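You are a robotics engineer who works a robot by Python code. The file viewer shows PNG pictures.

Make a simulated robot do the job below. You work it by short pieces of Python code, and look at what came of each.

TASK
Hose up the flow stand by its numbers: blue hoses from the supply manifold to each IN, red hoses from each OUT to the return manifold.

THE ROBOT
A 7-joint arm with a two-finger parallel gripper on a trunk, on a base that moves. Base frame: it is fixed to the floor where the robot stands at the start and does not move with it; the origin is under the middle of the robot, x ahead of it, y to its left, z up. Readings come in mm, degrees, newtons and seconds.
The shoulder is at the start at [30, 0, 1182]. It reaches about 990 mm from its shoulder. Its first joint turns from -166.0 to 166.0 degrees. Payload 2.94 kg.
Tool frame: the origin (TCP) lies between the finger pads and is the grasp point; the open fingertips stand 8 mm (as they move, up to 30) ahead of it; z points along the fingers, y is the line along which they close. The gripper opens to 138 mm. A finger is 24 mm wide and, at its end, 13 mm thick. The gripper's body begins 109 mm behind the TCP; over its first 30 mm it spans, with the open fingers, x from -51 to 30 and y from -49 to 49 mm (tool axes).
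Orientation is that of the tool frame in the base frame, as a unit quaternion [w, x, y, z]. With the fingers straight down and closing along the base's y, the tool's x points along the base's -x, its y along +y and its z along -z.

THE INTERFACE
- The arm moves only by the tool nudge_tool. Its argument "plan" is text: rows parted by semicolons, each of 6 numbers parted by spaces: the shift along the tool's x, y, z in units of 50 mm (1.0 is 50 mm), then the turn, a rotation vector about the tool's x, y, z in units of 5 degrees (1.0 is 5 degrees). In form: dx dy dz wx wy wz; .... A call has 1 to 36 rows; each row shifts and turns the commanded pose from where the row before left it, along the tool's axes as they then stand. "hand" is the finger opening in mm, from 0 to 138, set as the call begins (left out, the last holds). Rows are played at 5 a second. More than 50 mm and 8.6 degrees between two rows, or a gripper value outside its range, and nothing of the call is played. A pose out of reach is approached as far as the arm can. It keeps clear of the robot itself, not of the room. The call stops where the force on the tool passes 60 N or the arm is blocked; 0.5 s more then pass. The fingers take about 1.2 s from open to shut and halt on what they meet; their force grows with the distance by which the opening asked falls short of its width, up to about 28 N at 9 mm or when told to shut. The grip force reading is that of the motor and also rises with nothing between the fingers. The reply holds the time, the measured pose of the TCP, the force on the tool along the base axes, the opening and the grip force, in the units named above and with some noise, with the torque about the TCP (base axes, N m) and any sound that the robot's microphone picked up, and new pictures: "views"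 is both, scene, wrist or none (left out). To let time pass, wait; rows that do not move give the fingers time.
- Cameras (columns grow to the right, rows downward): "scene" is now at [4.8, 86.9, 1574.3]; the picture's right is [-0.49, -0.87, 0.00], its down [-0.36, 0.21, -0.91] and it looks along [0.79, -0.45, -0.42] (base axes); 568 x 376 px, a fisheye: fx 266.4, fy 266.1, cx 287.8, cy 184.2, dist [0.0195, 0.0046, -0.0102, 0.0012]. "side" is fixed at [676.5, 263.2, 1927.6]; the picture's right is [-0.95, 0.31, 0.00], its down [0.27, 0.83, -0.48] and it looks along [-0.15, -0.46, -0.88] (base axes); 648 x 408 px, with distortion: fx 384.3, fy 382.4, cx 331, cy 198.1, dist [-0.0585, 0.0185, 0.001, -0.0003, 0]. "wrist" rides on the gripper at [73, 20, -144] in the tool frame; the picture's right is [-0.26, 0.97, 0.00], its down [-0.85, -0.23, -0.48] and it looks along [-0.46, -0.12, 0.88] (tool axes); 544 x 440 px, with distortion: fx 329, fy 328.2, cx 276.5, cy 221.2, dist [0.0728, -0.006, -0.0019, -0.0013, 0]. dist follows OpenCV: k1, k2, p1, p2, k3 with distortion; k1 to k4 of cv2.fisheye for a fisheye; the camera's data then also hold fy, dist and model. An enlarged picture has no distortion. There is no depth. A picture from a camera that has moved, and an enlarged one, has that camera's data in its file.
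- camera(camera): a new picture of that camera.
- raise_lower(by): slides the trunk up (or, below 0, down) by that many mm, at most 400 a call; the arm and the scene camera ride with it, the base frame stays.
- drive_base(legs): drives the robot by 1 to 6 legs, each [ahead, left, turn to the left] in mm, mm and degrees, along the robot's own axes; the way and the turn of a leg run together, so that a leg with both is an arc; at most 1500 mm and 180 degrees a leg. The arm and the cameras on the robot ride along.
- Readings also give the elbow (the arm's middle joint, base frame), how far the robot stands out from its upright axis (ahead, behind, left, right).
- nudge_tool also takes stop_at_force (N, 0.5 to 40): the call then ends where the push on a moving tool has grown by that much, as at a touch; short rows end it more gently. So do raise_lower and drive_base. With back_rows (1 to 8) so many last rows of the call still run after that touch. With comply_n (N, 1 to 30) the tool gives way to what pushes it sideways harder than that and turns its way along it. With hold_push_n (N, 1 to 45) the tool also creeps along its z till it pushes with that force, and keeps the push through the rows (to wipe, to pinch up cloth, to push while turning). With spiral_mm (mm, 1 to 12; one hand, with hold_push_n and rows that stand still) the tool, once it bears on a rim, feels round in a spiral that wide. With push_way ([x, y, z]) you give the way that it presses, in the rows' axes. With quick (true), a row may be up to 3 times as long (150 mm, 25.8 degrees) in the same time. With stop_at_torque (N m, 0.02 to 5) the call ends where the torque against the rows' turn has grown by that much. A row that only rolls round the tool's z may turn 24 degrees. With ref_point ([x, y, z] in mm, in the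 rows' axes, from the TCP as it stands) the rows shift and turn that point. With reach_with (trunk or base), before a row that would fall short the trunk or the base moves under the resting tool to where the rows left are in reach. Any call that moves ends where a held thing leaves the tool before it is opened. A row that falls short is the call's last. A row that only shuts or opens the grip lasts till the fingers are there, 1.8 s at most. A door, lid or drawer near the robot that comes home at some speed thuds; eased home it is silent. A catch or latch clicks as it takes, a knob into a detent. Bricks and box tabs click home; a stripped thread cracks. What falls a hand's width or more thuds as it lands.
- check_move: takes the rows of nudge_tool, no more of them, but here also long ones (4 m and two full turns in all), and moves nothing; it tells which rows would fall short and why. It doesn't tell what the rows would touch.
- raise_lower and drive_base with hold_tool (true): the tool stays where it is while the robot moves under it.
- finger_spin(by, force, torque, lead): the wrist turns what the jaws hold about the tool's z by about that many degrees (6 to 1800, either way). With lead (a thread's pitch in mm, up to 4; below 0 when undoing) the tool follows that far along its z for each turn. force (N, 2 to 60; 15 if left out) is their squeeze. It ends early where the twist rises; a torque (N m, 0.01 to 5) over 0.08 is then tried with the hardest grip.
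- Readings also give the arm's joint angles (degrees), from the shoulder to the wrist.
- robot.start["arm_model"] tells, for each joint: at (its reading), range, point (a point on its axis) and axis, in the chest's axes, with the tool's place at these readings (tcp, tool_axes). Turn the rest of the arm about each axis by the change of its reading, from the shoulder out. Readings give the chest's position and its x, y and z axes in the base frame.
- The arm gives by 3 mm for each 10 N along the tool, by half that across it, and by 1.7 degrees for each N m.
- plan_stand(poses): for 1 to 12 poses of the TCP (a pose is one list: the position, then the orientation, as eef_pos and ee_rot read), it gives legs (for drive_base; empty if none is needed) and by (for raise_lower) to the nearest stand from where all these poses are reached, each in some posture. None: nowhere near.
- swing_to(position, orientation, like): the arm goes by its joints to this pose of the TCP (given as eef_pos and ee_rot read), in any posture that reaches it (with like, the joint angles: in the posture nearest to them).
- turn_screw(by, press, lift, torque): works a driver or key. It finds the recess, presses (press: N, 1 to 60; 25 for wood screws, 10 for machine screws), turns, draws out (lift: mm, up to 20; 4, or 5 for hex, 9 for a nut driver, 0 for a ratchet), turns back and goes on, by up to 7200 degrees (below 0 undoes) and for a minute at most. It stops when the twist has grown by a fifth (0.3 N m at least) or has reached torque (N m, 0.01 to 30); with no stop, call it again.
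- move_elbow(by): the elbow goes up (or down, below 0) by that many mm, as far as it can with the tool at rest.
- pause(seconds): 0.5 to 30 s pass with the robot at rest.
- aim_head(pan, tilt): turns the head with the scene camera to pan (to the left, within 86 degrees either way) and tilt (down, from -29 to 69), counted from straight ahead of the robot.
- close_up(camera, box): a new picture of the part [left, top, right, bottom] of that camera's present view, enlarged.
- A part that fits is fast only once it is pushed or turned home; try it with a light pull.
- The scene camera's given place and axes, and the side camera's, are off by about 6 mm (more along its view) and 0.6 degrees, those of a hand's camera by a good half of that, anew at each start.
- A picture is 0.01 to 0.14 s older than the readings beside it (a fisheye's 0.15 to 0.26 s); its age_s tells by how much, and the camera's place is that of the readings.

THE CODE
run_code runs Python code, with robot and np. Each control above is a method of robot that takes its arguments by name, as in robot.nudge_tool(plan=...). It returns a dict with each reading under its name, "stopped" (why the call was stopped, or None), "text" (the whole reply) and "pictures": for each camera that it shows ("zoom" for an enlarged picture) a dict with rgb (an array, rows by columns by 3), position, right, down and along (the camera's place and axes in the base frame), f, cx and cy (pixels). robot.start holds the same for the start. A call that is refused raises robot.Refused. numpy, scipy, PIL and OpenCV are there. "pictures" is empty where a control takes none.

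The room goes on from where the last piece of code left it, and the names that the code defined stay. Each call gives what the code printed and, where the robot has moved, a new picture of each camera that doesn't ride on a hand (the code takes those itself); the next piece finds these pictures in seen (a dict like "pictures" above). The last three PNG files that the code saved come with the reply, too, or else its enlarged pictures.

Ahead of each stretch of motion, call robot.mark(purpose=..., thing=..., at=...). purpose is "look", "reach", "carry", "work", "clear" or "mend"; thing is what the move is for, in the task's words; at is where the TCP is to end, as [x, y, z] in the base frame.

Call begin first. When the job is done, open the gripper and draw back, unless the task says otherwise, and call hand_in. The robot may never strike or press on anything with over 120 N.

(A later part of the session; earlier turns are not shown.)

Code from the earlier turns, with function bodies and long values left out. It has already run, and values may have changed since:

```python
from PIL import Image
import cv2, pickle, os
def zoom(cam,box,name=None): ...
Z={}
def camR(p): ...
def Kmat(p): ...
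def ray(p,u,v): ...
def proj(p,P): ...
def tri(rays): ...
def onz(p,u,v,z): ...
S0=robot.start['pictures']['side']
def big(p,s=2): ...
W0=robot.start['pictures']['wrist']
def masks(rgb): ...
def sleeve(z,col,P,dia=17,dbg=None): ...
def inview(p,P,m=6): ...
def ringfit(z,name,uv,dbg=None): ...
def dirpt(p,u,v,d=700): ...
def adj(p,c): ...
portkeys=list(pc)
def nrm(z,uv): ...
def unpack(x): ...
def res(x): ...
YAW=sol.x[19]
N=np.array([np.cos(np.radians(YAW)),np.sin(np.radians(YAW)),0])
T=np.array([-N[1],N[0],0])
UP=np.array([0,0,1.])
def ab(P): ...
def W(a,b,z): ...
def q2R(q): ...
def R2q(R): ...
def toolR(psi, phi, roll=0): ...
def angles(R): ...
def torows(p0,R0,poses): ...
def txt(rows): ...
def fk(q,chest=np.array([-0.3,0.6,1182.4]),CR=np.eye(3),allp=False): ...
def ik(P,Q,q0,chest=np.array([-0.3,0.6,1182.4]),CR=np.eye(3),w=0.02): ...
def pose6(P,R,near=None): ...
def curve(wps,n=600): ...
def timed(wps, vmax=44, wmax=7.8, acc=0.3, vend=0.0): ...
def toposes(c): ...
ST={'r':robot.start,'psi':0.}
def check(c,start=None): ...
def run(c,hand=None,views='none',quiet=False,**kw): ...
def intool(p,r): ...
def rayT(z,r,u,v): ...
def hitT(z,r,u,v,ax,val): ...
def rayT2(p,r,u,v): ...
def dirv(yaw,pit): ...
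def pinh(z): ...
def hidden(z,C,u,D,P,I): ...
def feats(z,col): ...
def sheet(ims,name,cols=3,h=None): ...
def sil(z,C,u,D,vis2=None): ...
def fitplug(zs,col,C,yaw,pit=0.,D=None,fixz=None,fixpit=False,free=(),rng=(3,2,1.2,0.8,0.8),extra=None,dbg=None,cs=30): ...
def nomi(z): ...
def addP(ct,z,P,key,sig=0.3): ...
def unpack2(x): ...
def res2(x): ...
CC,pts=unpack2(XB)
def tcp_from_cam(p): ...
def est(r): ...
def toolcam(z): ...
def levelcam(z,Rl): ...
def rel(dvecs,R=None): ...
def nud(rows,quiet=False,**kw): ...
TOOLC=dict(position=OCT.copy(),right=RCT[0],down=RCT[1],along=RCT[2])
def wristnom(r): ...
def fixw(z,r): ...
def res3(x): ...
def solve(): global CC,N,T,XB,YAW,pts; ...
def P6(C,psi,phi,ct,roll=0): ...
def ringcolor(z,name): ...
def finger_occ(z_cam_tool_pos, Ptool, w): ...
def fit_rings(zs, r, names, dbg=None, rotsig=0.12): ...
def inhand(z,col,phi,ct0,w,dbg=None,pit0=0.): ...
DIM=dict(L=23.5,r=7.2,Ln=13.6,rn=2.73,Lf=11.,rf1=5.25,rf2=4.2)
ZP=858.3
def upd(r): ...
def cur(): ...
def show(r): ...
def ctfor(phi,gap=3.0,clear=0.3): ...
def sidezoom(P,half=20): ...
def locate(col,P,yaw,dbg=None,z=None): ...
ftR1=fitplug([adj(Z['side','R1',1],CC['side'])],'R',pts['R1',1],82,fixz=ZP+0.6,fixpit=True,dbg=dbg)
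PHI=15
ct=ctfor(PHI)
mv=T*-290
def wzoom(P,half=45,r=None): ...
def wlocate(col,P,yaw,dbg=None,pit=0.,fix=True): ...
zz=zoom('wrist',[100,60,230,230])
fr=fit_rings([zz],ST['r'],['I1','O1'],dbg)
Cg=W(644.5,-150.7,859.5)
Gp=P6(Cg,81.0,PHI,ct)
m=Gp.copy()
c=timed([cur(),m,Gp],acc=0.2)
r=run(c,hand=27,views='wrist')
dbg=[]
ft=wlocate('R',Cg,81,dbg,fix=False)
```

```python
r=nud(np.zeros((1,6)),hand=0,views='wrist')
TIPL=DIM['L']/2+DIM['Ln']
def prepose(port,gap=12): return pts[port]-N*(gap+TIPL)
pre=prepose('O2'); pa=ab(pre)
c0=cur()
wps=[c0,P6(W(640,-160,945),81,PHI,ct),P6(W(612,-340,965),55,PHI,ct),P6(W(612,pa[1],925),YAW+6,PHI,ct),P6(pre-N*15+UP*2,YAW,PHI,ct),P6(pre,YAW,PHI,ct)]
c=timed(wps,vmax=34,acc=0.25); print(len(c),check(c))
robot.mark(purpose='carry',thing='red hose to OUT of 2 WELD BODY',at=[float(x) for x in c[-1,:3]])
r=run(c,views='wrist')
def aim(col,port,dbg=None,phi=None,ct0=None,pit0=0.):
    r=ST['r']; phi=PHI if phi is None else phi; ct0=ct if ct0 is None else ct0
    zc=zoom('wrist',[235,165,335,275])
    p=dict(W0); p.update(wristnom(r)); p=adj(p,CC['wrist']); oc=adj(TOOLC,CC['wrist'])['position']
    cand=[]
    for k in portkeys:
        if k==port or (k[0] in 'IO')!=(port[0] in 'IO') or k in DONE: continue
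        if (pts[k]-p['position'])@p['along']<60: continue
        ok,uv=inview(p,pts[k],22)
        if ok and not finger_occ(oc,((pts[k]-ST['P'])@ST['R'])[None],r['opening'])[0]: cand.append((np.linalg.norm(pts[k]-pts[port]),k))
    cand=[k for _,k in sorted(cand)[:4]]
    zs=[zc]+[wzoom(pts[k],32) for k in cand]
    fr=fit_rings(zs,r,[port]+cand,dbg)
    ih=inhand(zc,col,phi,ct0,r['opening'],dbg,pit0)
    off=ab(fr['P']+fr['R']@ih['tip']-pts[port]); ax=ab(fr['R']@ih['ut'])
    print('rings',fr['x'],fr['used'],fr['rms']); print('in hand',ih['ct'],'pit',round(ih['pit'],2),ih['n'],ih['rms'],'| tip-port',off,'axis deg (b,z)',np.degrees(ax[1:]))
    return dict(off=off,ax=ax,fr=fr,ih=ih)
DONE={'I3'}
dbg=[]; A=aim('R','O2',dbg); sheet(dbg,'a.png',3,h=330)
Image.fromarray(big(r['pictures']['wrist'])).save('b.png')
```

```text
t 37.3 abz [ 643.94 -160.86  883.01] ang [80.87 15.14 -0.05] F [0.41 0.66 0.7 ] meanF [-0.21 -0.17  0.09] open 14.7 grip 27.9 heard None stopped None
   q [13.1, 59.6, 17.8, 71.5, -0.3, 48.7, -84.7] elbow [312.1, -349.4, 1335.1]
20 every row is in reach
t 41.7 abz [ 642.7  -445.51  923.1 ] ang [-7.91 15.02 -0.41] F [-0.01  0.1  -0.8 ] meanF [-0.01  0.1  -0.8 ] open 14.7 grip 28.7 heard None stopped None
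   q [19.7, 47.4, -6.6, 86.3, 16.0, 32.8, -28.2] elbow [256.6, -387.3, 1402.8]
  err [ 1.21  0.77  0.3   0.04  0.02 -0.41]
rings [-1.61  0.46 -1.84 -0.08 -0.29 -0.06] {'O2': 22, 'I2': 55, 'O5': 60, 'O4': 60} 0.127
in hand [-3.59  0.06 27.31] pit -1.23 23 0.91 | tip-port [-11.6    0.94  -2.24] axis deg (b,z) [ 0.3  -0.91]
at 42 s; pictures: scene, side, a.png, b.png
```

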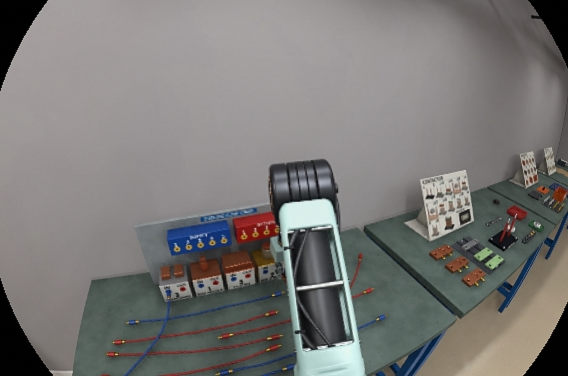

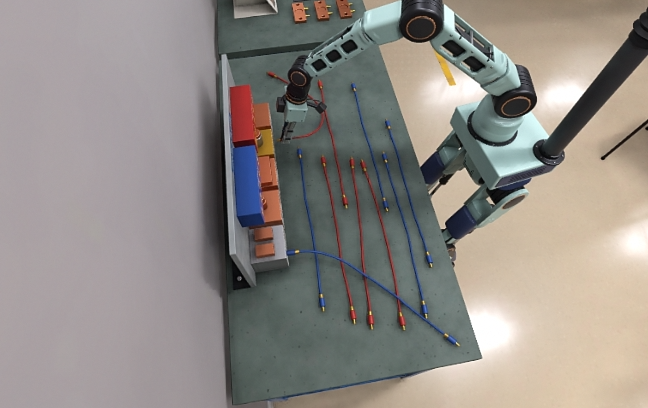

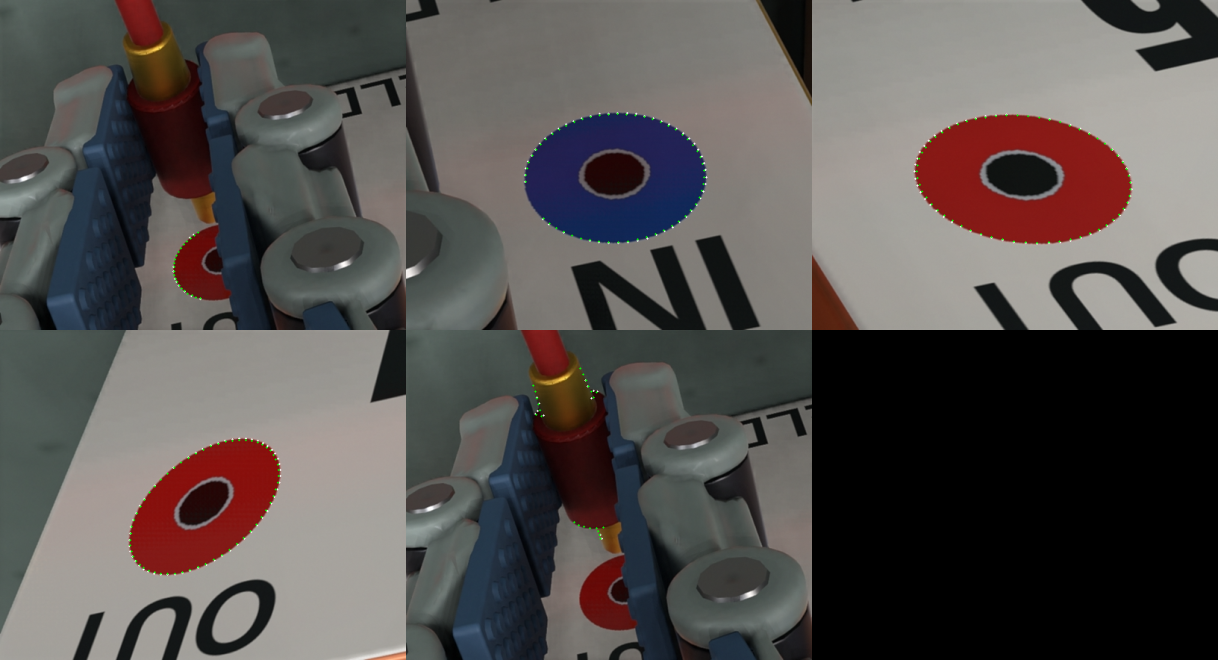

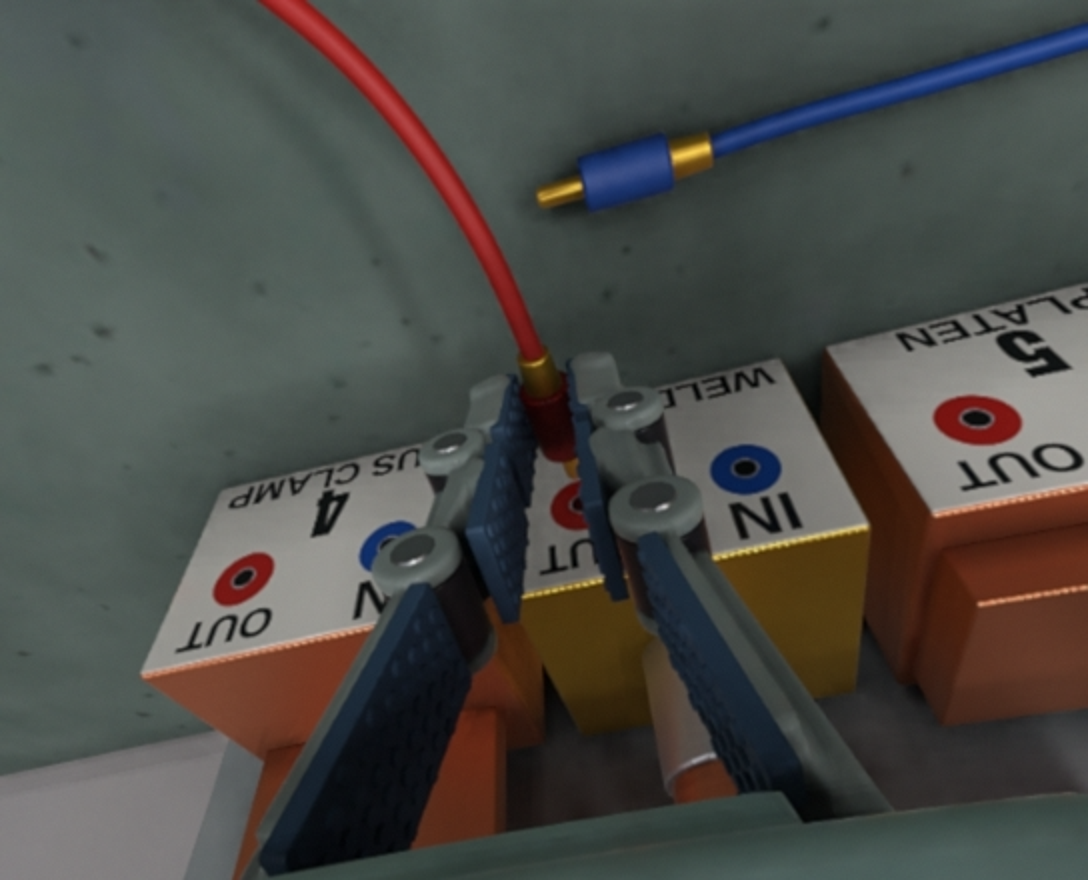

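```python
_sil0=sil
def sil(z,C,u,D,vis2=None):
    P,Nn,I,v2=_sil0(z,C,u,D,vis2)
    if z.get('fer'):
        o=z['_pr'][1]; w=o-C; wp=w-(w@u)*u; e1=wp/np.linalg.norm(wp); e2=np.cross(u,e1)
        # near edge of the ferrule's foot on the sleeve's back face
        a=np.radians(np.linspace(-60,60,11))[:,None]; nv=e1*np.cos(a)+e2*np.sin(a); X=C-u*D['L']/2+nv*D['rf0']
        tg=-e1*np.sin(a)+e2*np.cos(a); nn=np.cross(tg,X-o); nn*=np.sign((nn*nv).sum(1))[:,None]; nn/=np.linalg.norm(nn,axis=1)[:,None]
        P=np.vstack([P,X]);Nn=np.vstack([Nn,nn]);I=np.r_[I,[3]*11]
    return P,Nn,I,v2
_hid0=hidden
def hidden(z,C,u,D,P,I):
    h=_hid0(z,C,u,D,P,I); h[I==3]=False; return h
def feats(z,col):
    f=cv2.GaussianBlur(z['rgb'].astype(np.float32),(0,0),1.2); r,g,b=f[...,0],f[...,1],f[...,2]; s=r+g+b+20
    sl=(r-1.5*g+0.5*b)/s if col=='R' else (b-g)/s*1.5
    br=((r+g)/2-b)/s*2 if col=='B' else (g-b)/s*3
    return sl,br
DIM['rf0']=5.35
def inhand(z,col,phi,ct0,w,dbg=None,pit0=0.,cs=1.5):
    Rl=toolR(0,phi); zl=levelcam(z,Rl); zl['fer']=True
    def occ(P):
        Pt=P@Rl; s=(P-Rl@ct0)[:,0]
        return ((s>DIM['L']/2-3)&(Pt[:,1]>0.9))|((s>-DIM['L']/2-0.8)&(s<DIM['L']/2-3)&(Pt[:,1]>4.0))
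    zl['occ']=occ
    ft=fitplug([zl],col,Rl@ct0,0,pit0,extra=lambda C,u:np.array([C[1]/0.25,u[1]/0.005]),dbg=dbg,rng=(1.5,1.0,0.6,0.5),cs=cs)
    ft['ct']=Rl.T@ft['C']; ft['ut']=Rl.T@ft['u']; ft['tip']=ft['ct']+ft['ut']*TIPL; return ft
dbg=[]
# effective sizes from the open-finger pictures of both colours
zl=levelcam(Z['g2'],toolR(0,25.73)); zl['fer']=True
ft=fitplug([zl],'B',[10.5,0.7,-24.3],0,fixpit=True,fixz=-24.3,free=('r','Ln','rn','rf1','rf2','L','rf0'),dbg=dbg); print(ft['C'],{k:round(float(v),2) for k,v in ft['D'].items()},ft['rms'])
for k in ('g3','h1'):
    ih=inhand(Z[k],'B',25.7,np.array([-3.3,0,28.7]),14.8,dbg); print(k,ih['ct'],ih['yaw'],ih['pit'],ih['tip'],ih['n'],ih['rms'])
zc=zoom('wrist',[235,165,335,275])
ih=inhand(zc,'R',15,ct,14.7,dbg); print(ih['ct'],ih['yaw'],ih['pit'],ih['tip'],ih['n'],ih['rms'], 'nominal tip',ct+toolR(0,15).T@[TIPL,0,0])
sheet(dbg,'a.png',2)
```

```text
[ 10.6    0.62 -24.3 ] {'L': 23.49, 'r': 7.23, 'Ln': 13.75, 'rn': 2.74, 'Lf': 11.0, 'rf1': 5.3, 'rf2': 4.2, 'rf0': 4.96} 0.31
g3 [-2.62  0.15 27.93] 0.061116244158832926 0.8081895724501477 [-25.62   0.17  38.6 ] 48 1.18
h1 [-3.23  0.13 29.14] 0.30008437605734894 1.268368942152591 [-26.31   0.27  39.62] 45 0.85
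[-3.42  0.07 27.48] 0.758237093551541 0.9639922007284235 [-28.01   0.41  33.63] 49 0.75 nominal tip [-28.09   0.    32.89]
at 42 s; pictures: a.png
```

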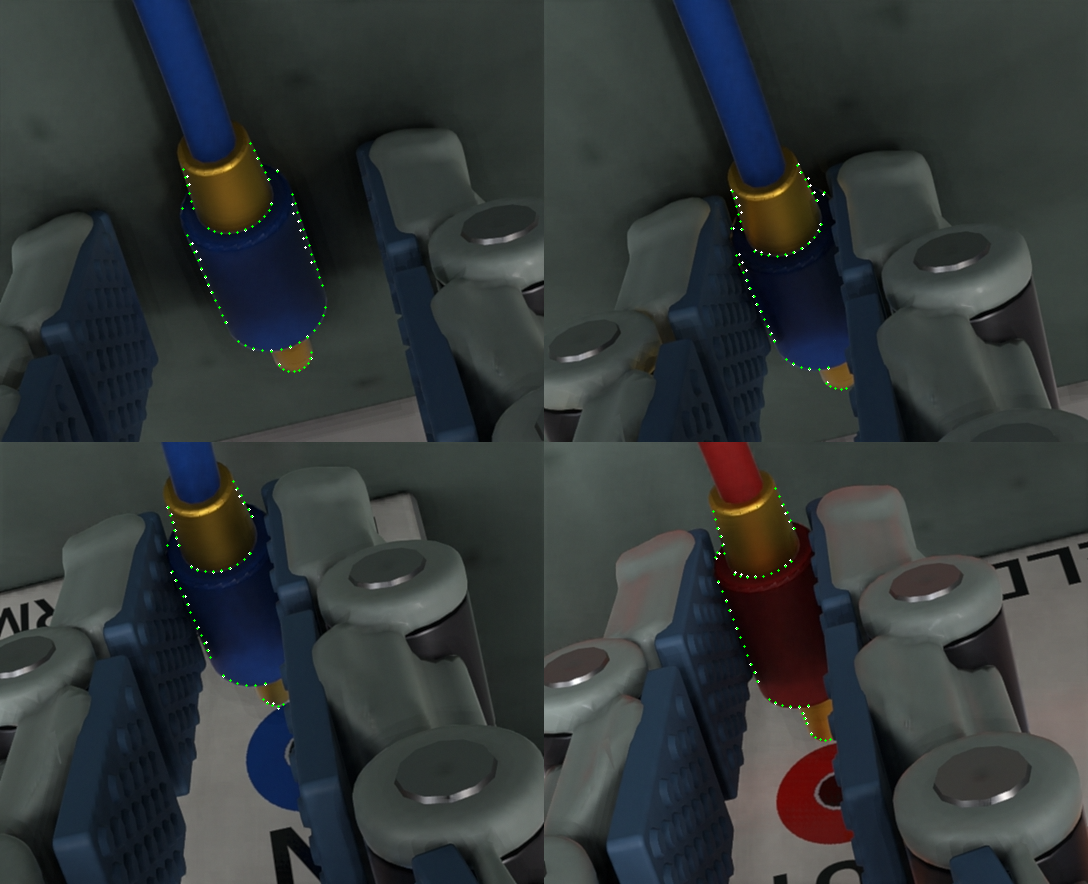

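```python
DIM.update(rf0=4.96,Ln=13.7); TIPL=DIM['L']/2+DIM['Ln']
def press(A,thing,F=19):
    off=A['off']; gap=-off[0]; cor=-T*off[1]-UP*off[2]
    ST['Pa']=ST['P'].copy()
    robot.mark(purpose='work',thing=thing,at=[float(x) for x in ST['P']+cor+N*(gap+12.6)])
    d=[N*gap*0.25+cor*0.6,N*gap*0.35+cor*0.4,N*gap*0.35]+[N*3]*4+[N*2.6]*8
    r=nud(rel(d,ST['R']),stop_at_force=F,views='wrist')
    w=ab(ST['P']-ST['Pa']); print('went',w,'depth',round(w[0]-gap,1),'planned lateral',-off[1:])
    return r
def seatview(port,name='a.png'):
    uv=proj(adj(S0,CC['side']),pts[port]-N*15)[0]
    a=zoom('side',[uv[0]-22,uv[1]-16,uv[0]+22,uv[1]+16]); b=zoom('wrist',[235,165,335,275])
    sheet([a['rgb'],b['rgb']],name,2,h=380)
def pull(mm=3.6):
    F=ab(ST['r'].get('mean force',ST['r']['contact_force']))[0]; mm=mm-0.55*F
    P=ST['P'].copy(); r=nud(rel([-N*mm/2,-N*mm/2,N*0,N*0],ST['R']),views='wrist'); print('pull moved',ab(ST['P']-P)); return r
A=aim('R','O2')
r=press(A,'red hose into OUT of 2 WELD BODY'); seatview('O2')
```

```text
rings [-1.61  0.46 -1.84 -0.08 -0.29 -0.06] {'O2': 22, 'I2': 55, 'O5': 60, 'O4': 60} 0.129
in hand [-3.55  0.08 27.49] pit 0.33 49 0.47 | tip-port [-11.49   1.13  -1.74] axis deg (b,z) [0.68 0.64]
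t 44.8 abz [ 666.44 -446.11  925.89] ang [-7.78 13.87 -0.08] F [-4.68  1.67  1.9 ] meanF [-4.68  1.67  1.9 ] open 14.7 grip 28.4 heard snap stopped stopped in row 13: the force on the tool changed by as much as was asked; the commanded pose now lies on the row's line, as far along as the tool got
   q [19.0, 51.2, -7.4, 78.1, 15.1, 38.5, -26.1] elbow [273.0, -386.7, 1378.4]
went [23.74 -0.6   2.79] depth 12.2 planned lateral [-1.13  1.74]
at 45 s; pictures: scene, side, a.png
```

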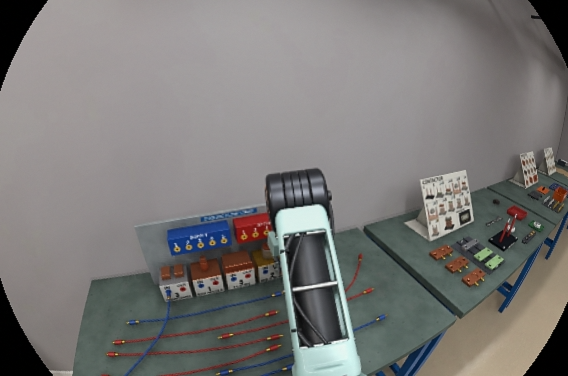

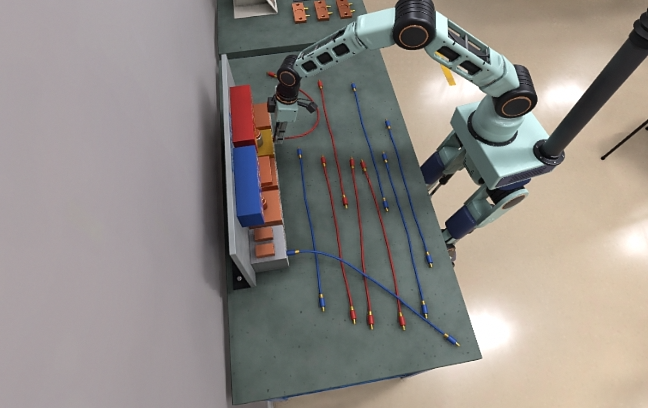

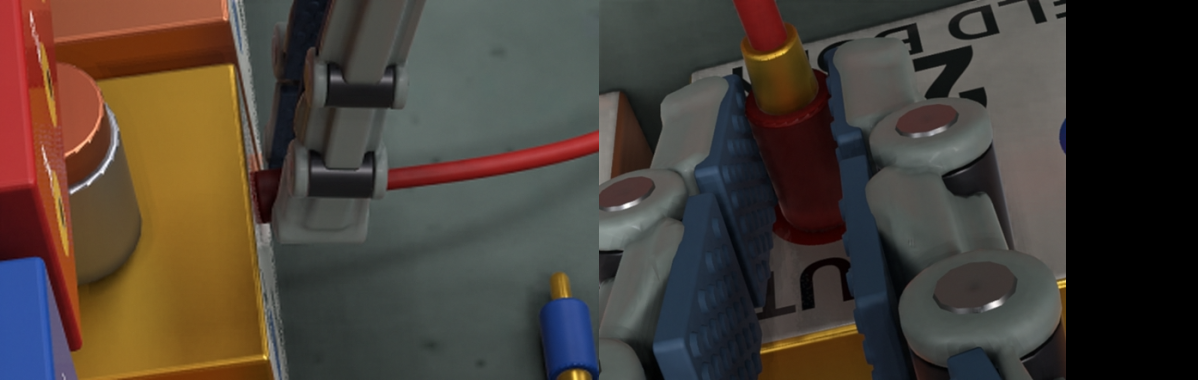

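```python
r=pull()
def release(thing,hand=28):
    robot.mark(purpose='clear',thing=thing,at=[float(x) for x in ST['P']-ST['R'][:,2]*45])
    return nud(np.zeros((1,6)),hand=hand,views='wrist')
def pulled_ok(r): return ab(r['mean force'])[0]>2.5
assert pulled_ok(r)
DONE.add('O2'); release('red hose in OUT of 2 WELD BODY')
def hover(ft,thing,psi=None,phi=None,hh=60,via=None,go=True,lift=55,hand=None):
    global ct,PHI
    if phi is not None: PHI=phi
    ct=ctfor(PHI); psi=ft['yaw'] if psi is None else psi
    Gp=P6(ft['C'],psi,PHI,ct); Hp=Gp.copy(); Hp[:3]+=UP*hh
    c0=cur(); up1=c0.copy(); up1[:3]+=-ST['R'][:,2]*lift
    top=Hp.copy(); top[2]=max(Hp[2]+25,min(up1[2],Hp[2]+70)); top[3]=Hp[3]+np.clip(c0[3]-Hp[3],-22,22)
    if np.linalg.norm((Hp-c0)[:2])>1: top[:2]+=(c0-Hp)[:2]*min(0.2,25/np.linalg.norm((Hp-c0)[:2]))
    wps=[c0,up1]+(via or [])+[top,Hp]
    c=timed(wps); msg=check(np.vstack([c,Gp])); print(len(c),msg)
    if not go: return c
    assert msg.startswith('every row')
    robot.mark(purpose='reach',thing=thing,at=[float(x) for x in Gp[:3]])
    return run(c,views='wrist',hand=hand)
dbg=[]
ftB1=fitplug([adj(Z['side','B1',0],CC['side'])],'B',pts['B1',0],-98,fixz=ZP+0.6,fixpit=True,dbg=dbg); ftB1['C'][2]=ZP
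print(ab(ftB1['C']),ftB1['yaw'])
r=hover(ftB1,'blue hose for IN 5, first plug',hh=70)
ft=wlocate('B',ftB1['C'],ftB1['yaw'],dbg); print(ab(ft['C']),ft['yaw'],ft['rms'],'free',ab(ft['free']['C']),ft['free']['pit'])
sheet(dbg,'a.png'); Image.fromarray(big(r['pictures']['wrist'])).save('b.png')
```

```text
t 45.6 abz [ 665.23 -446.83  924.38] ang [-7.54 15.37  0.1 ] F [ 6.09  2.67 -2.4 ] meanF [ 6.21  2.38 -1.82] open 14.7 grip 27.9 heard None stopped None
   q [19.9, 50.1, -6.4, 80.5, 15.8, 35.7, -27.6] elbow [268.3, -390.3, 1388.2]
pull moved [-1.2  -0.72 -1.51]
t 46.7 abz [ 665.9  -447.15  925.2 ] ang [-7.44 15.37  0.08] F [-0.68 -0.2   0.2 ] meanF [ 0.25  0.13 -0.56] open 27.8 grip 0.1 heard None stopped None
   q [19.9, 50.1, -6.3, 80.4, 15.7, 35.8, -27.6] elbow [265.1, -390.5, 1387.4]
[ 604.8  -409.09  858.3 ] -98.49855257557287
16 every row is in reach
t 50.2 abz [ 601.37 -398.7   951.81] ang [-99.03  15.29  -0.42] F [ 0.18  0.13 -0.6 ] meanF [ 0.18  0.13 -0.6 ] open 27.8 grip 0.1 heard None stopped None
   q [-14.5, 54.1, -42.8, 83.0, 22.9, 52.9, 71.0] elbow [292.1, -232.5, 1371.6]
  err [-3.48  0.58 -0.98 -0.53  0.29 -0.42]
[ 607.51 -411.07  858.3 ] -98.30108917667981 0.78 free [ 607.84 -409.08  861.49] -1.4065118417295743
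at 50 s; pictures: scene, side, a.png, b.png
```

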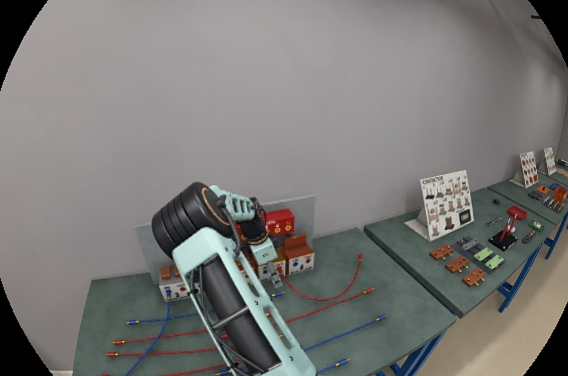

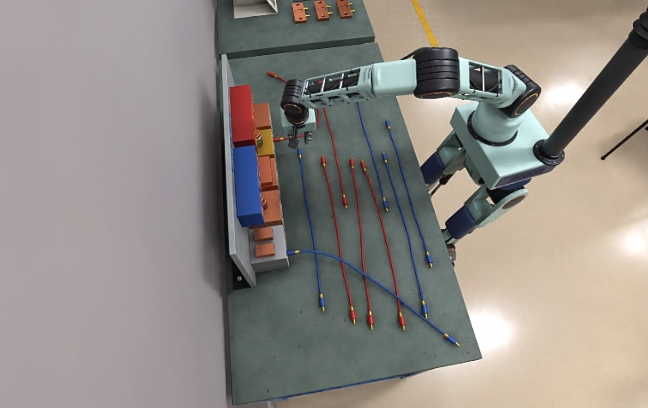

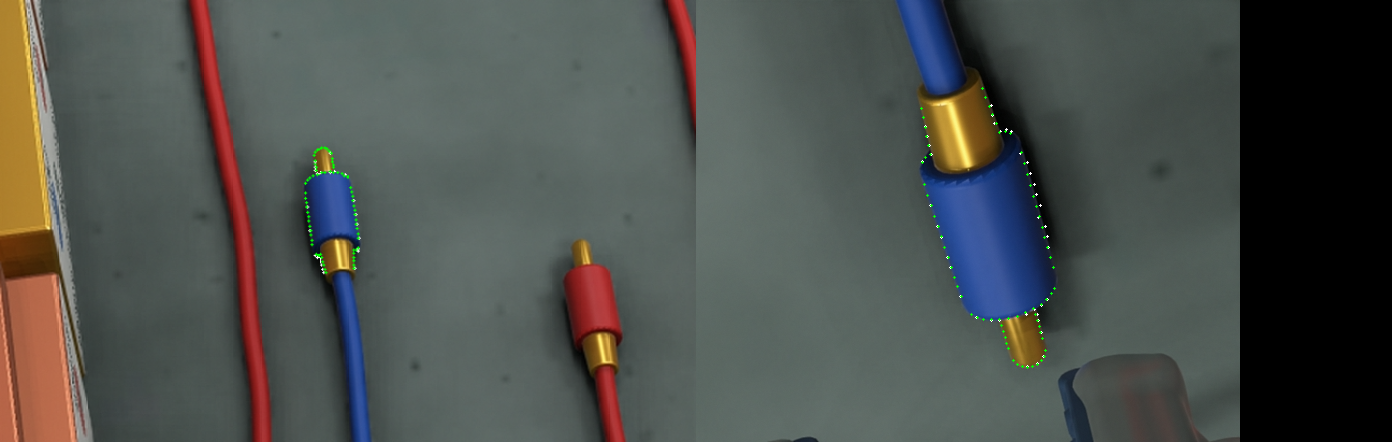

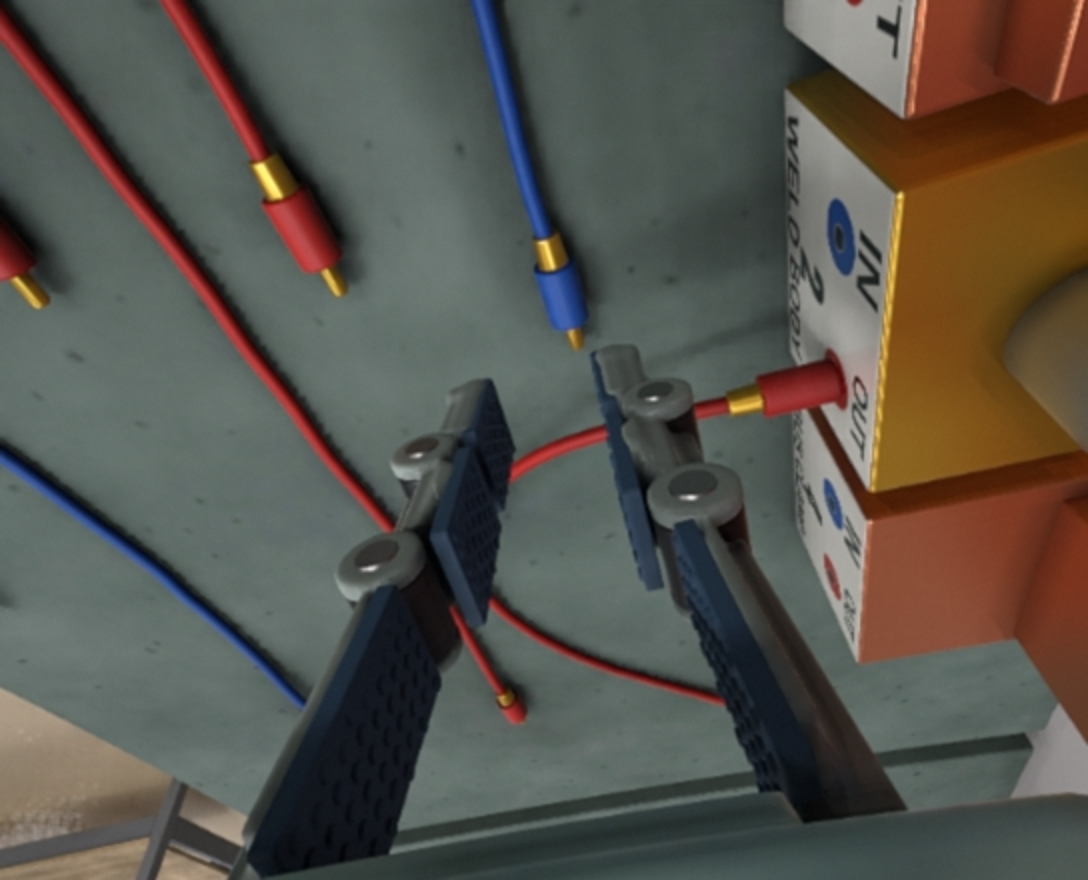

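```python
def descend(ft,col,psi=None,zp=858.8,dbg=None):
    Cg=ft['C'].copy(); Cg[2]=zp; psi=ft['yaw'] if psi is None else psi
    psi=(psi-cur()[3]+180)%360-180+cur()[3]
    Gp=P6(Cg,psi,PHI,ct); m=Gp.copy(); m[:3]+=UP*30
    r=run(timed([cur(),m,Gp],acc=0.2),views='wrist')
    f2=wlocate(col,Cg,psi,dbg,fix=False); it=ST['R'].T@(f2['C']-ST['P']); e=toolR(0,PHI)@(it-ct)
    print('in tool',it,'yaw',round(f2['yaw']-cur()[3],2),'pit',round(f2['pit'],2),'level error (along,side,up)',e,f2['n'],f2['rms'])
    ST['it']=it
    return e,f2['yaw']-cur()[3]
def grip():
    r=nud(np.zeros((1,6)),hand=0,views='wrist'); assert 13<r['opening']<16.5; return r
dbg=[]
e,dy=descend(ft,'B',dbg=dbg); sheet(dbg,'a.png')
assert abs(e[0])<2 and abs(e[1])<4 and abs(e[2])<2 and abs(dy)<4
grip()
pre=prepose('I5'); pa=ab(pre); ps=cur()[3]
wps=[cur(),P6(W(605,-405,940),ps,PHI,ct),P6(W(612,-330,955),-55,PHI,ct),P6(W(615,pa[1],925),YAW-6,PHI,ct),P6(pre-N*15+UP*3,YAW,PHI,ct),P6(pre+UP*1.3,YAW,PHI,ct)]
c=timed(wps,vmax=34,acc=0.25); msg=check(c); print(len(c),msg); assert msg.startswith('every')
robot.mark(purpose='carry',thing='blue hose to IN of 5 PLATEN',at=[float(x) for x in c[-1,:3]])
r=run(c,views='wrist')
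dbg=[]; A=aim('B','I5',dbg); sheet(dbg,'b.png',3,h=330)
```

```text
t 51.8 abz [ 607.31 -401.26  883.99] ang [-98.49  14.86  -0.28] F [-0.03 -0.51  0.3 ] meanF [-0.03 -0.51  0.3 ] open 27.8 grip 0.1 heard None stopped None
   q [-11.6, 60.7, -39.0, 81.5, 25.5, 47.1, 70.4] elbow [312.6, -243.5, 1334.6]
  err [-0.32 -0.44  0.69 -0.19 -0.14 -0.28]
in tool [-2.69  0.13 27.17] yaw 0.1 pit -0.24 level error (along,side,up) [-0.67  0.13 -1.05] 68 0.4
t 52.5 abz [ 607.47 -401.13  884.28] ang [-98.49  14.84  -0.25] F [-0.92  0.07  0.1 ] meanF [ 0.1  -0.2  -0.13] open 14.9 grip 27.3 heard None stopped None
   q [-11.6, 60.6, -39.0, 81.5, 25.5, 47.1, 70.4] elbow [312.6, -243.5, 1334.6]
18 every row is in reach
t 56.6 abz [ 640.68 -277.36  923.73] ang [-7.58 14.97  0.04] F [-0.31  0.06  0.3 ] meanF [-0.31  0.06  0.3 ] open 14.9 grip 28.1 heard None stopped None
   q [1.0, 44.6, -8.4, 92.2, 11.6, 28.9, -8.1] elbow [266.7, -298.0, 1418.1]
  err [-0.95 -0.79 -0.37  0.36 -0.03  0.04]
rings [-0.55  1.31 -1.28 -0.15 -0.28 -0.13] {'I5': 21, 'O1': 60, 'I1': 60, 'I2': 60} 0.125
in hand [-3.32 -0.04 28.71] pit 0.78 40 0.58 | tip-port [-12.54  -0.12  -1.6 ] axis deg (b,z) [0.17 1.05]
at 57 s; pictures: scene, side, a.png, b.png
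```

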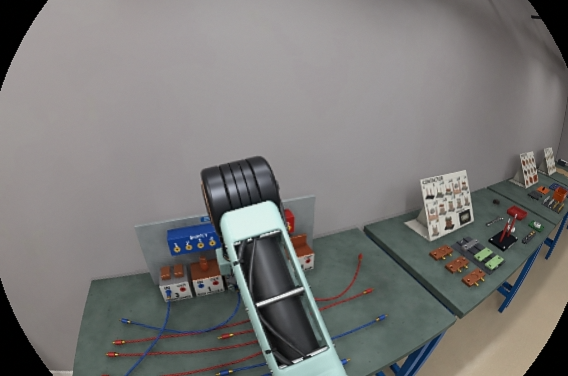

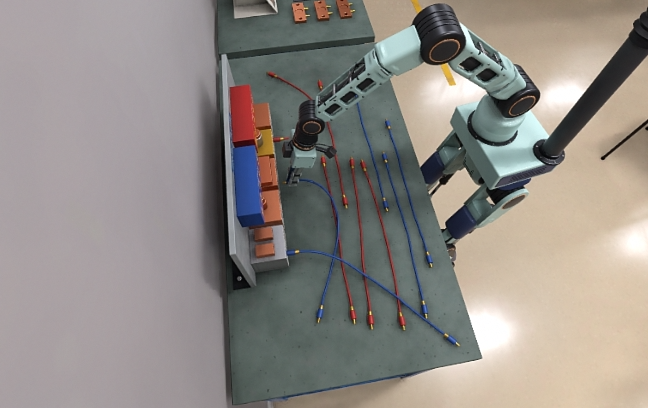

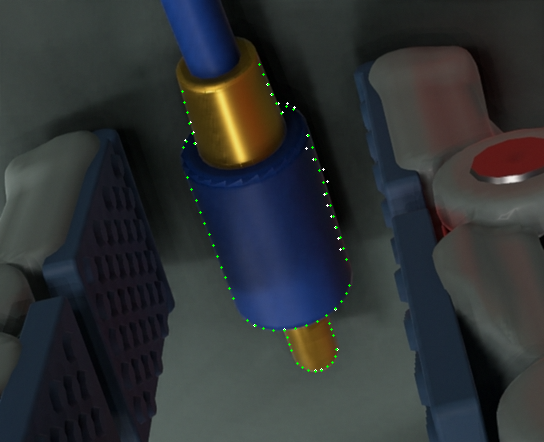

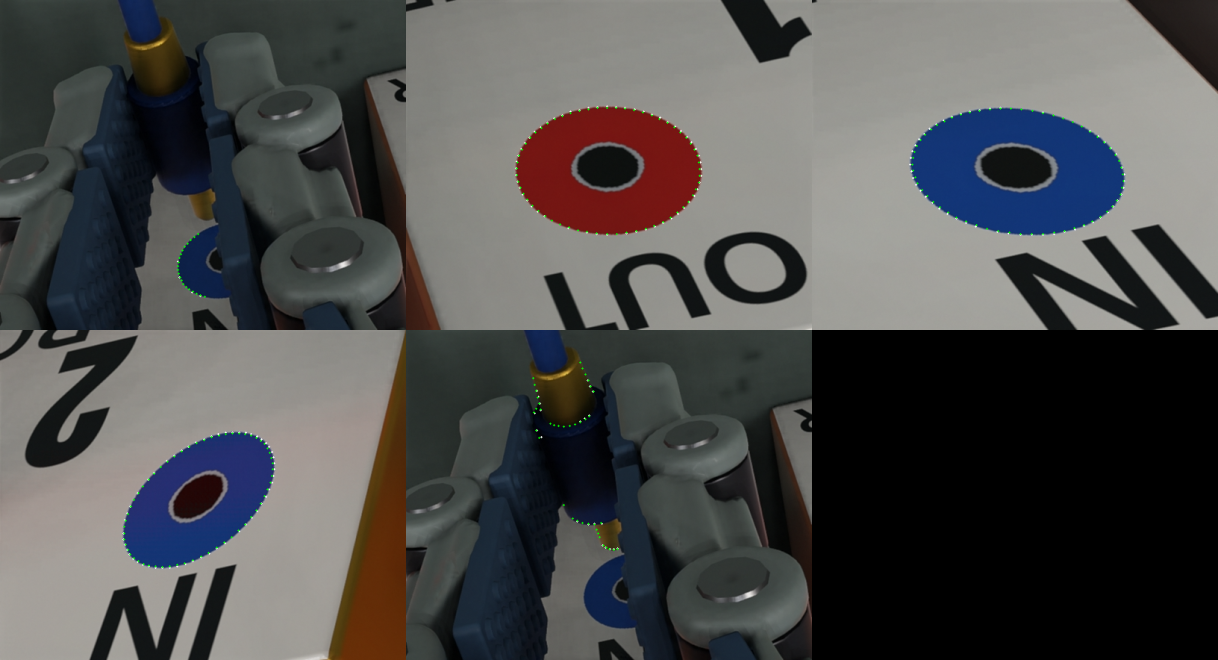

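```python
def seat(A,port,thing):
    r=press(A,thing)
    ok='snap' in str(r.get('heard'))
    if ok:
        r=pull(); ok=pulled_ok(r)
    seatview(port)
    if ok:
        DONE.add(port); release(thing.replace('into','in')); ST['bias']=-N*3.0
    print('SEATED' if ok else 'NOT SEATED'); return ok
def run(c,hand=None,views='none',quiet=False,**kw):
    s=cur(); s[:3]+=ST.pop('bias',0); rows=torows(s[:3],toolR(*s[3:]),toposes(c))
    if hand is not None: kw['hand']=hand
    r=robot.nudge_tool(plan=txt(rows),views=views,**kw); upd(r)
    if not quiet: show(r); print('  err',cur()-c[-1])
    return r
def topview(name='c.png',s=1.0,extra=None):
    # bench plane as the side camera sees it; stand at the top, robot's left at the left
    boxes=[[215,35,345,135],[320,35,450,135],[215,115,345,215],[320,115,450,215],[215,200,345,300],[325,200,465,300],[215,285,355,408],[335,280,490,400]]
    aa=np.arange(880,180,-1/s); bb=np.arange(360,-980,-1/s); Bg,Ag=np.meshgrid(bb,aa)
    X=Ag[...,None]*N+Bg[...,None]*T+UP*(ZP-2); out=np.zeros(X.shape[:2]+(3,),np.float32); ws=np.zeros(X.shape[:2],np.float32)+1e-6
    for b in boxes:
        z=adj(zoom('side',b),CC['side']); uv=pinh(z)[0](X).astype(np.float32); H_,W_=z['rgb'].shape[:2]
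        w=np.clip(np.minimum(np.minimum(uv[...,0],W_-1-uv[...,0]),np.minimum(uv[...,1],H_-1-uv[...,1])),0,40)
        out+=cv2.remap(cv2.GaussianBlur(z['rgb'],(0,0),0.6),uv[...,0],uv[...,1],cv2.INTER_LINEAR).astype(np.float32)*w[...,None]; ws+=w
    im=np.ascontiguousarray(np.clip(out/ws[...,None]*1.25,0,255).astype(np.uint8))
    for b in range(-900,400,100):
        x=int((360-b)*s); cv2.line(im,(x,im.shape[0]-8),(x,im.shape[0]),(255,255,0),1); cv2.putText(im,str(b),(x-16,im.shape[0]-12),0,0.4,(255,255,0),1)
    for a in range(200,900,100):
        y=int((880-a)*s); cv2.line(im,(0,y),(8,y),(255,255,0),1); cv2.putText(im,str(a),(10,y+4),0,0.4,(255,255,0),1)
    Image.fromarray(im).save(name); return im
seat(A,'I5','blue hose into IN of 5 PLATEN')
_=topview()
```

```text
t 59.7 abz [ 666.81 -276.46  925.4 ] ang [-7.93 14.35 -0.03] F [-4.16 -1.99  1.4 ] meanF [-4.16 -1.99  1.4 ] open 14.9 grip 28.4 heard snap stopped stopped in row 13: the force on the tool changed by as much as was asked; the commanded pose now lies on the row's line, as far along as the tool got
   q [1.0, 48.0, -8.9, 84.9, 11.2, 33.5, -6.9] elbow [278.4, -298.2, 1396.8]
went [26.13  0.89  1.67] depth 13.6 planned lateral [0.12 1.6 ]
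t 60.5 abz [ 666.23 -276.11  925.25] ang [-7.72 15.6  -0.32] F [ 6.24 -2.76 -1.7 ] meanF [ 6.33 -2.64 -1.72] open 14.9 grip 28.1 heard None stopped None
   q [0.8, 47.1, -8.9, 87.0, 11.2, 31.0, -7.2] elbow [277.3, -297.9, 1403.0]
pull moved [-0.58  0.35 -0.15]
t 62.0 abz [ 665.88 -276.14  925.18] ang [-7.8  15.54 -0.32] F [-0.03  0.2   0.  ] meanF [-0.08 -0.31  0.2 ] open 27.3 grip 0.0 heard None stopped None
   q [0.8, 47.3, -8.9, 86.7, 11.2, 31.2, -7.1] elbow [279.5, -294.1, 1403.4]
SEATED
at 62 s; pictures: scene, side, a.png, c.png
```

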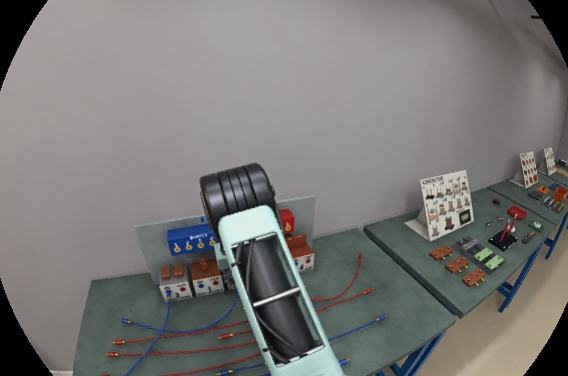

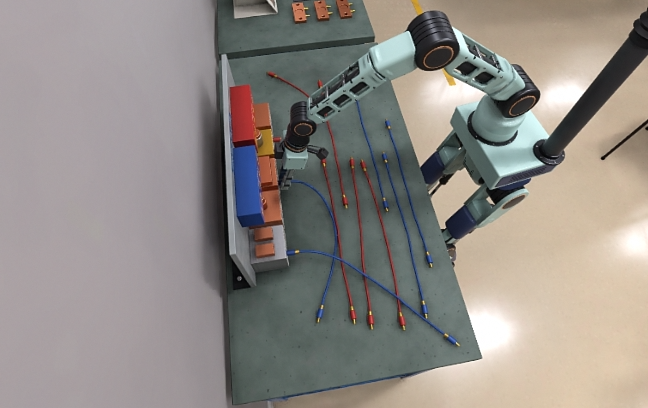

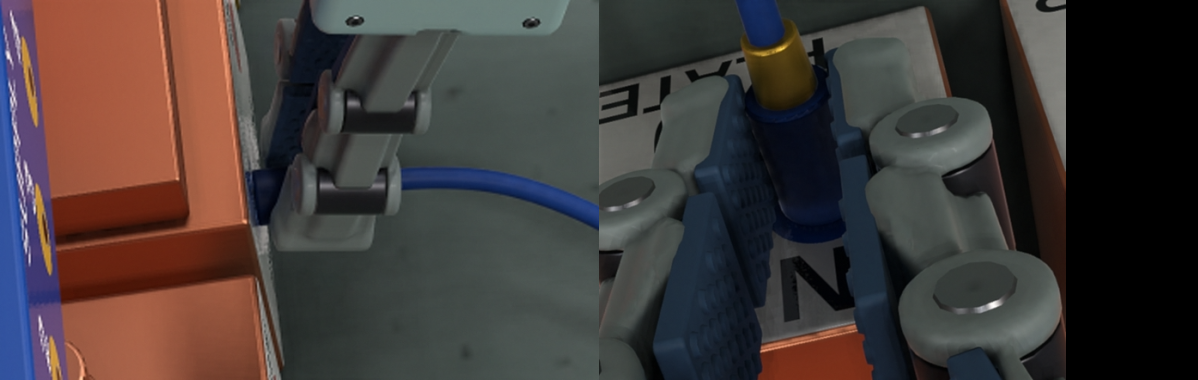

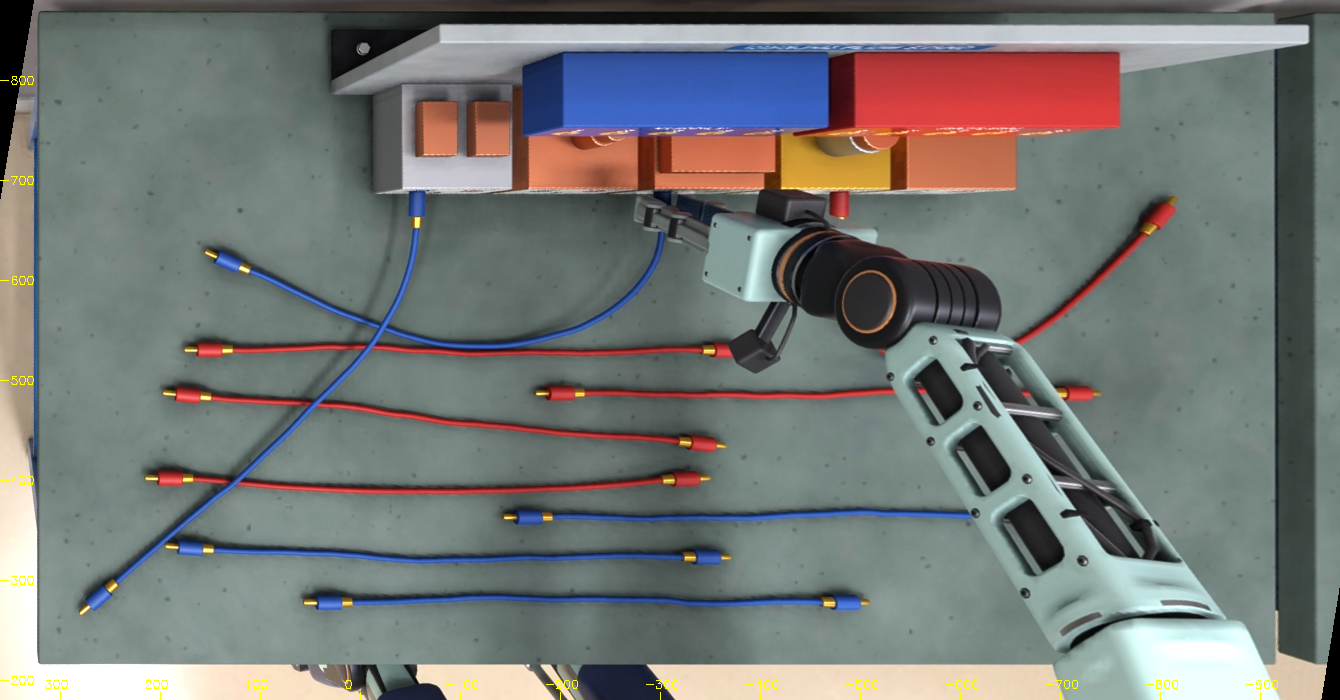

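```python
def first(key,yaw):
    ft=fitplug([adj(Z[('side',)+key],CC['side'])],key[0][0],pts[key],yaw,fixz=ZP+0.6,fixpit=True); ft['C'][2]=ZP; ft['C']+=N*2; return ft
def take(ft,col,thing,psi=None,hh=65,via=None,phi=None,zp=858.3,hand=None):
    dbg=[]
    hover(ft,thing,psi=psi,hh=hh,via=via,phi=phi,hand=hand)
    Image.fromarray(ST['r']['pictures']['wrist']['rgb']).save('hover.png'); dbg.append(ST['r']['pictures']['wrist']['rgb'])
    f=wlocate(col,ft['C'],ft['yaw'],dbg); print('plug',ab(f['C']),round(f['yaw'],1),f['n'],f['rms'],'free',ab(f['free']['C']),round(f['free']['pit'],1))
    sheet(dbg,'a.png')
    assert f['n']>45 and np.linalg.norm(f['C']-ft['C'])<8 and abs(f['free']['C'][2]-ZP-2)<4.5 and abs(f['free']['pit'])<5
    e,dy=descend(f,col,zp=zp,dbg=dbg); sheet(dbg,'a.png')
    assert abs(e[0])<2.2 and abs(e[1])<4 and abs(e[2])<2.2 and abs(dy)<4
    return grip()
def here(): return ST['P']+ST['R']@ct
def carry(port,via,thing,col,vmax=34,up=1.8,side=0):
    pre=prepose(port)+UP*up; pa=ab(pre); c0=cur()
    wps=[c0]+[P6(W(*v[:3]),v[3],PHI,ct) for v in via]+[P6(W(pa[0]-32,pa[1],pa[2]+26),YAW+side*6,PHI,ct),P6(pre-N*14+UP*2,YAW,PHI,ct),P6(pre,YAW,PHI,ct)]
    c=timed(wps,vmax=vmax,acc=0.25); msg=check(c); print(len(c),msg); assert msg.startswith('every') and len(c)<=36
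    robot.mark(purpose='carry',thing=thing,at=[float(x) for x in c[-1,:3]])
    r=run(c,views='wrist'); dbg=[]; A=aim(col,port,dbg); sheet([r['pictures']['wrist']['rgb'],dbg[0],dbg[-1]],'b.png',3,h=400); return A
ft=first(('R3',0),-98)
take(ft,'R','red hose for OUT 5, first plug',hh=70)
h=ab(here()); ps=cur()[3]
A=carry('O5',[(h[0],h[1],935,ps),(575,-345,945,-55)],'red hose to OUT of 5 PLATEN','R',side=-1)
```

```text
16 every row is in reach
t 65.4 abz [ 531.57 -352.54  953.99] ang [-98.25  14.65  -0.15] F [-0.71 -0.7   0.  ] meanF [-0.71 -0.7   0.  ] open 27.3 grip 0.0 heard None stopped None
   q [-24.2, 45.1, -43.7, 101.1, 21.1, 44.6, 73.2] elbow [247.2, -195.8, 1420.3]
  err [-0.98 -0.81  1.2  -0.08 -0.35 -0.15]
plug [ 532.44 -364.11  858.3 ] -98.0 72 0.81 free [ 532.81 -362.08  861.67] -1.4
t 66.9 abz [ 532.43 -353.72  882.54] ang [-97.72  15.12  -0.41] F [ 0.76 -0.4  -0.4 ] meanF [ 0.76 -0.4  -0.4 ] open 27.3 grip 0.1 heard None stopped None
   q [-21.0, 52.6, -38.7, 100.6, 24.6, 37.5, 72.3] elbow [279.4, -197.7, 1379.7]
  err [-0.    0.09 -0.25  0.28  0.12 -0.41]
in tool [-3.33  0.51 25.9 ] yaw -0.26 pit -0.23 level error (along,side,up) [-0.38  0.51  0.34] 68 0.38
t 67.7 abz [ 532.09 -353.83  882.57] ang [-97.7   15.08  -0.41] F [ 0.35 -1.06  0.  ] meanF [-0.15 -0.21  0.11] open 15.0 grip 27.8 heard None stopped None
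   q [-21.0, 52.6, -38.7, 100.7, 24.6, 37.5, 72.3] elbow [279.8, -202.6, 1379.2]
17 every row is in reach
t 71.6 abz [ 641.55 -329.2   925.42] ang [-8.17 15.44 -0.19] F [ 0.39 -0.65 -0.6 ] meanF [ 0.39 -0.65 -0.6 ] open 15.0 grip 27.7 heard None stopped None
   q [9.1, 44.3, -4.6, 92.2, 8.6, 28.4, -10.9] elbow [259.6, -334.4, 1419.8]
  err [-0.07 -0.76  0.82 -0.23  0.44 -0.19]
rings [-0.6   1.07 -1.08 -0.1  -0.2  -0.03] {'O5': 20, 'O1': 60, 'I4': 60} 0.136
in hand [-3.95 -0.09 27.73] pit 1.31 51 0.68 | tip-port [-11.32  -0.51   1.7 ] axis deg (b,z) [-0.63  1.95]
at 72 s; pictures: scene, side, hover.png, a.png, b.png
```

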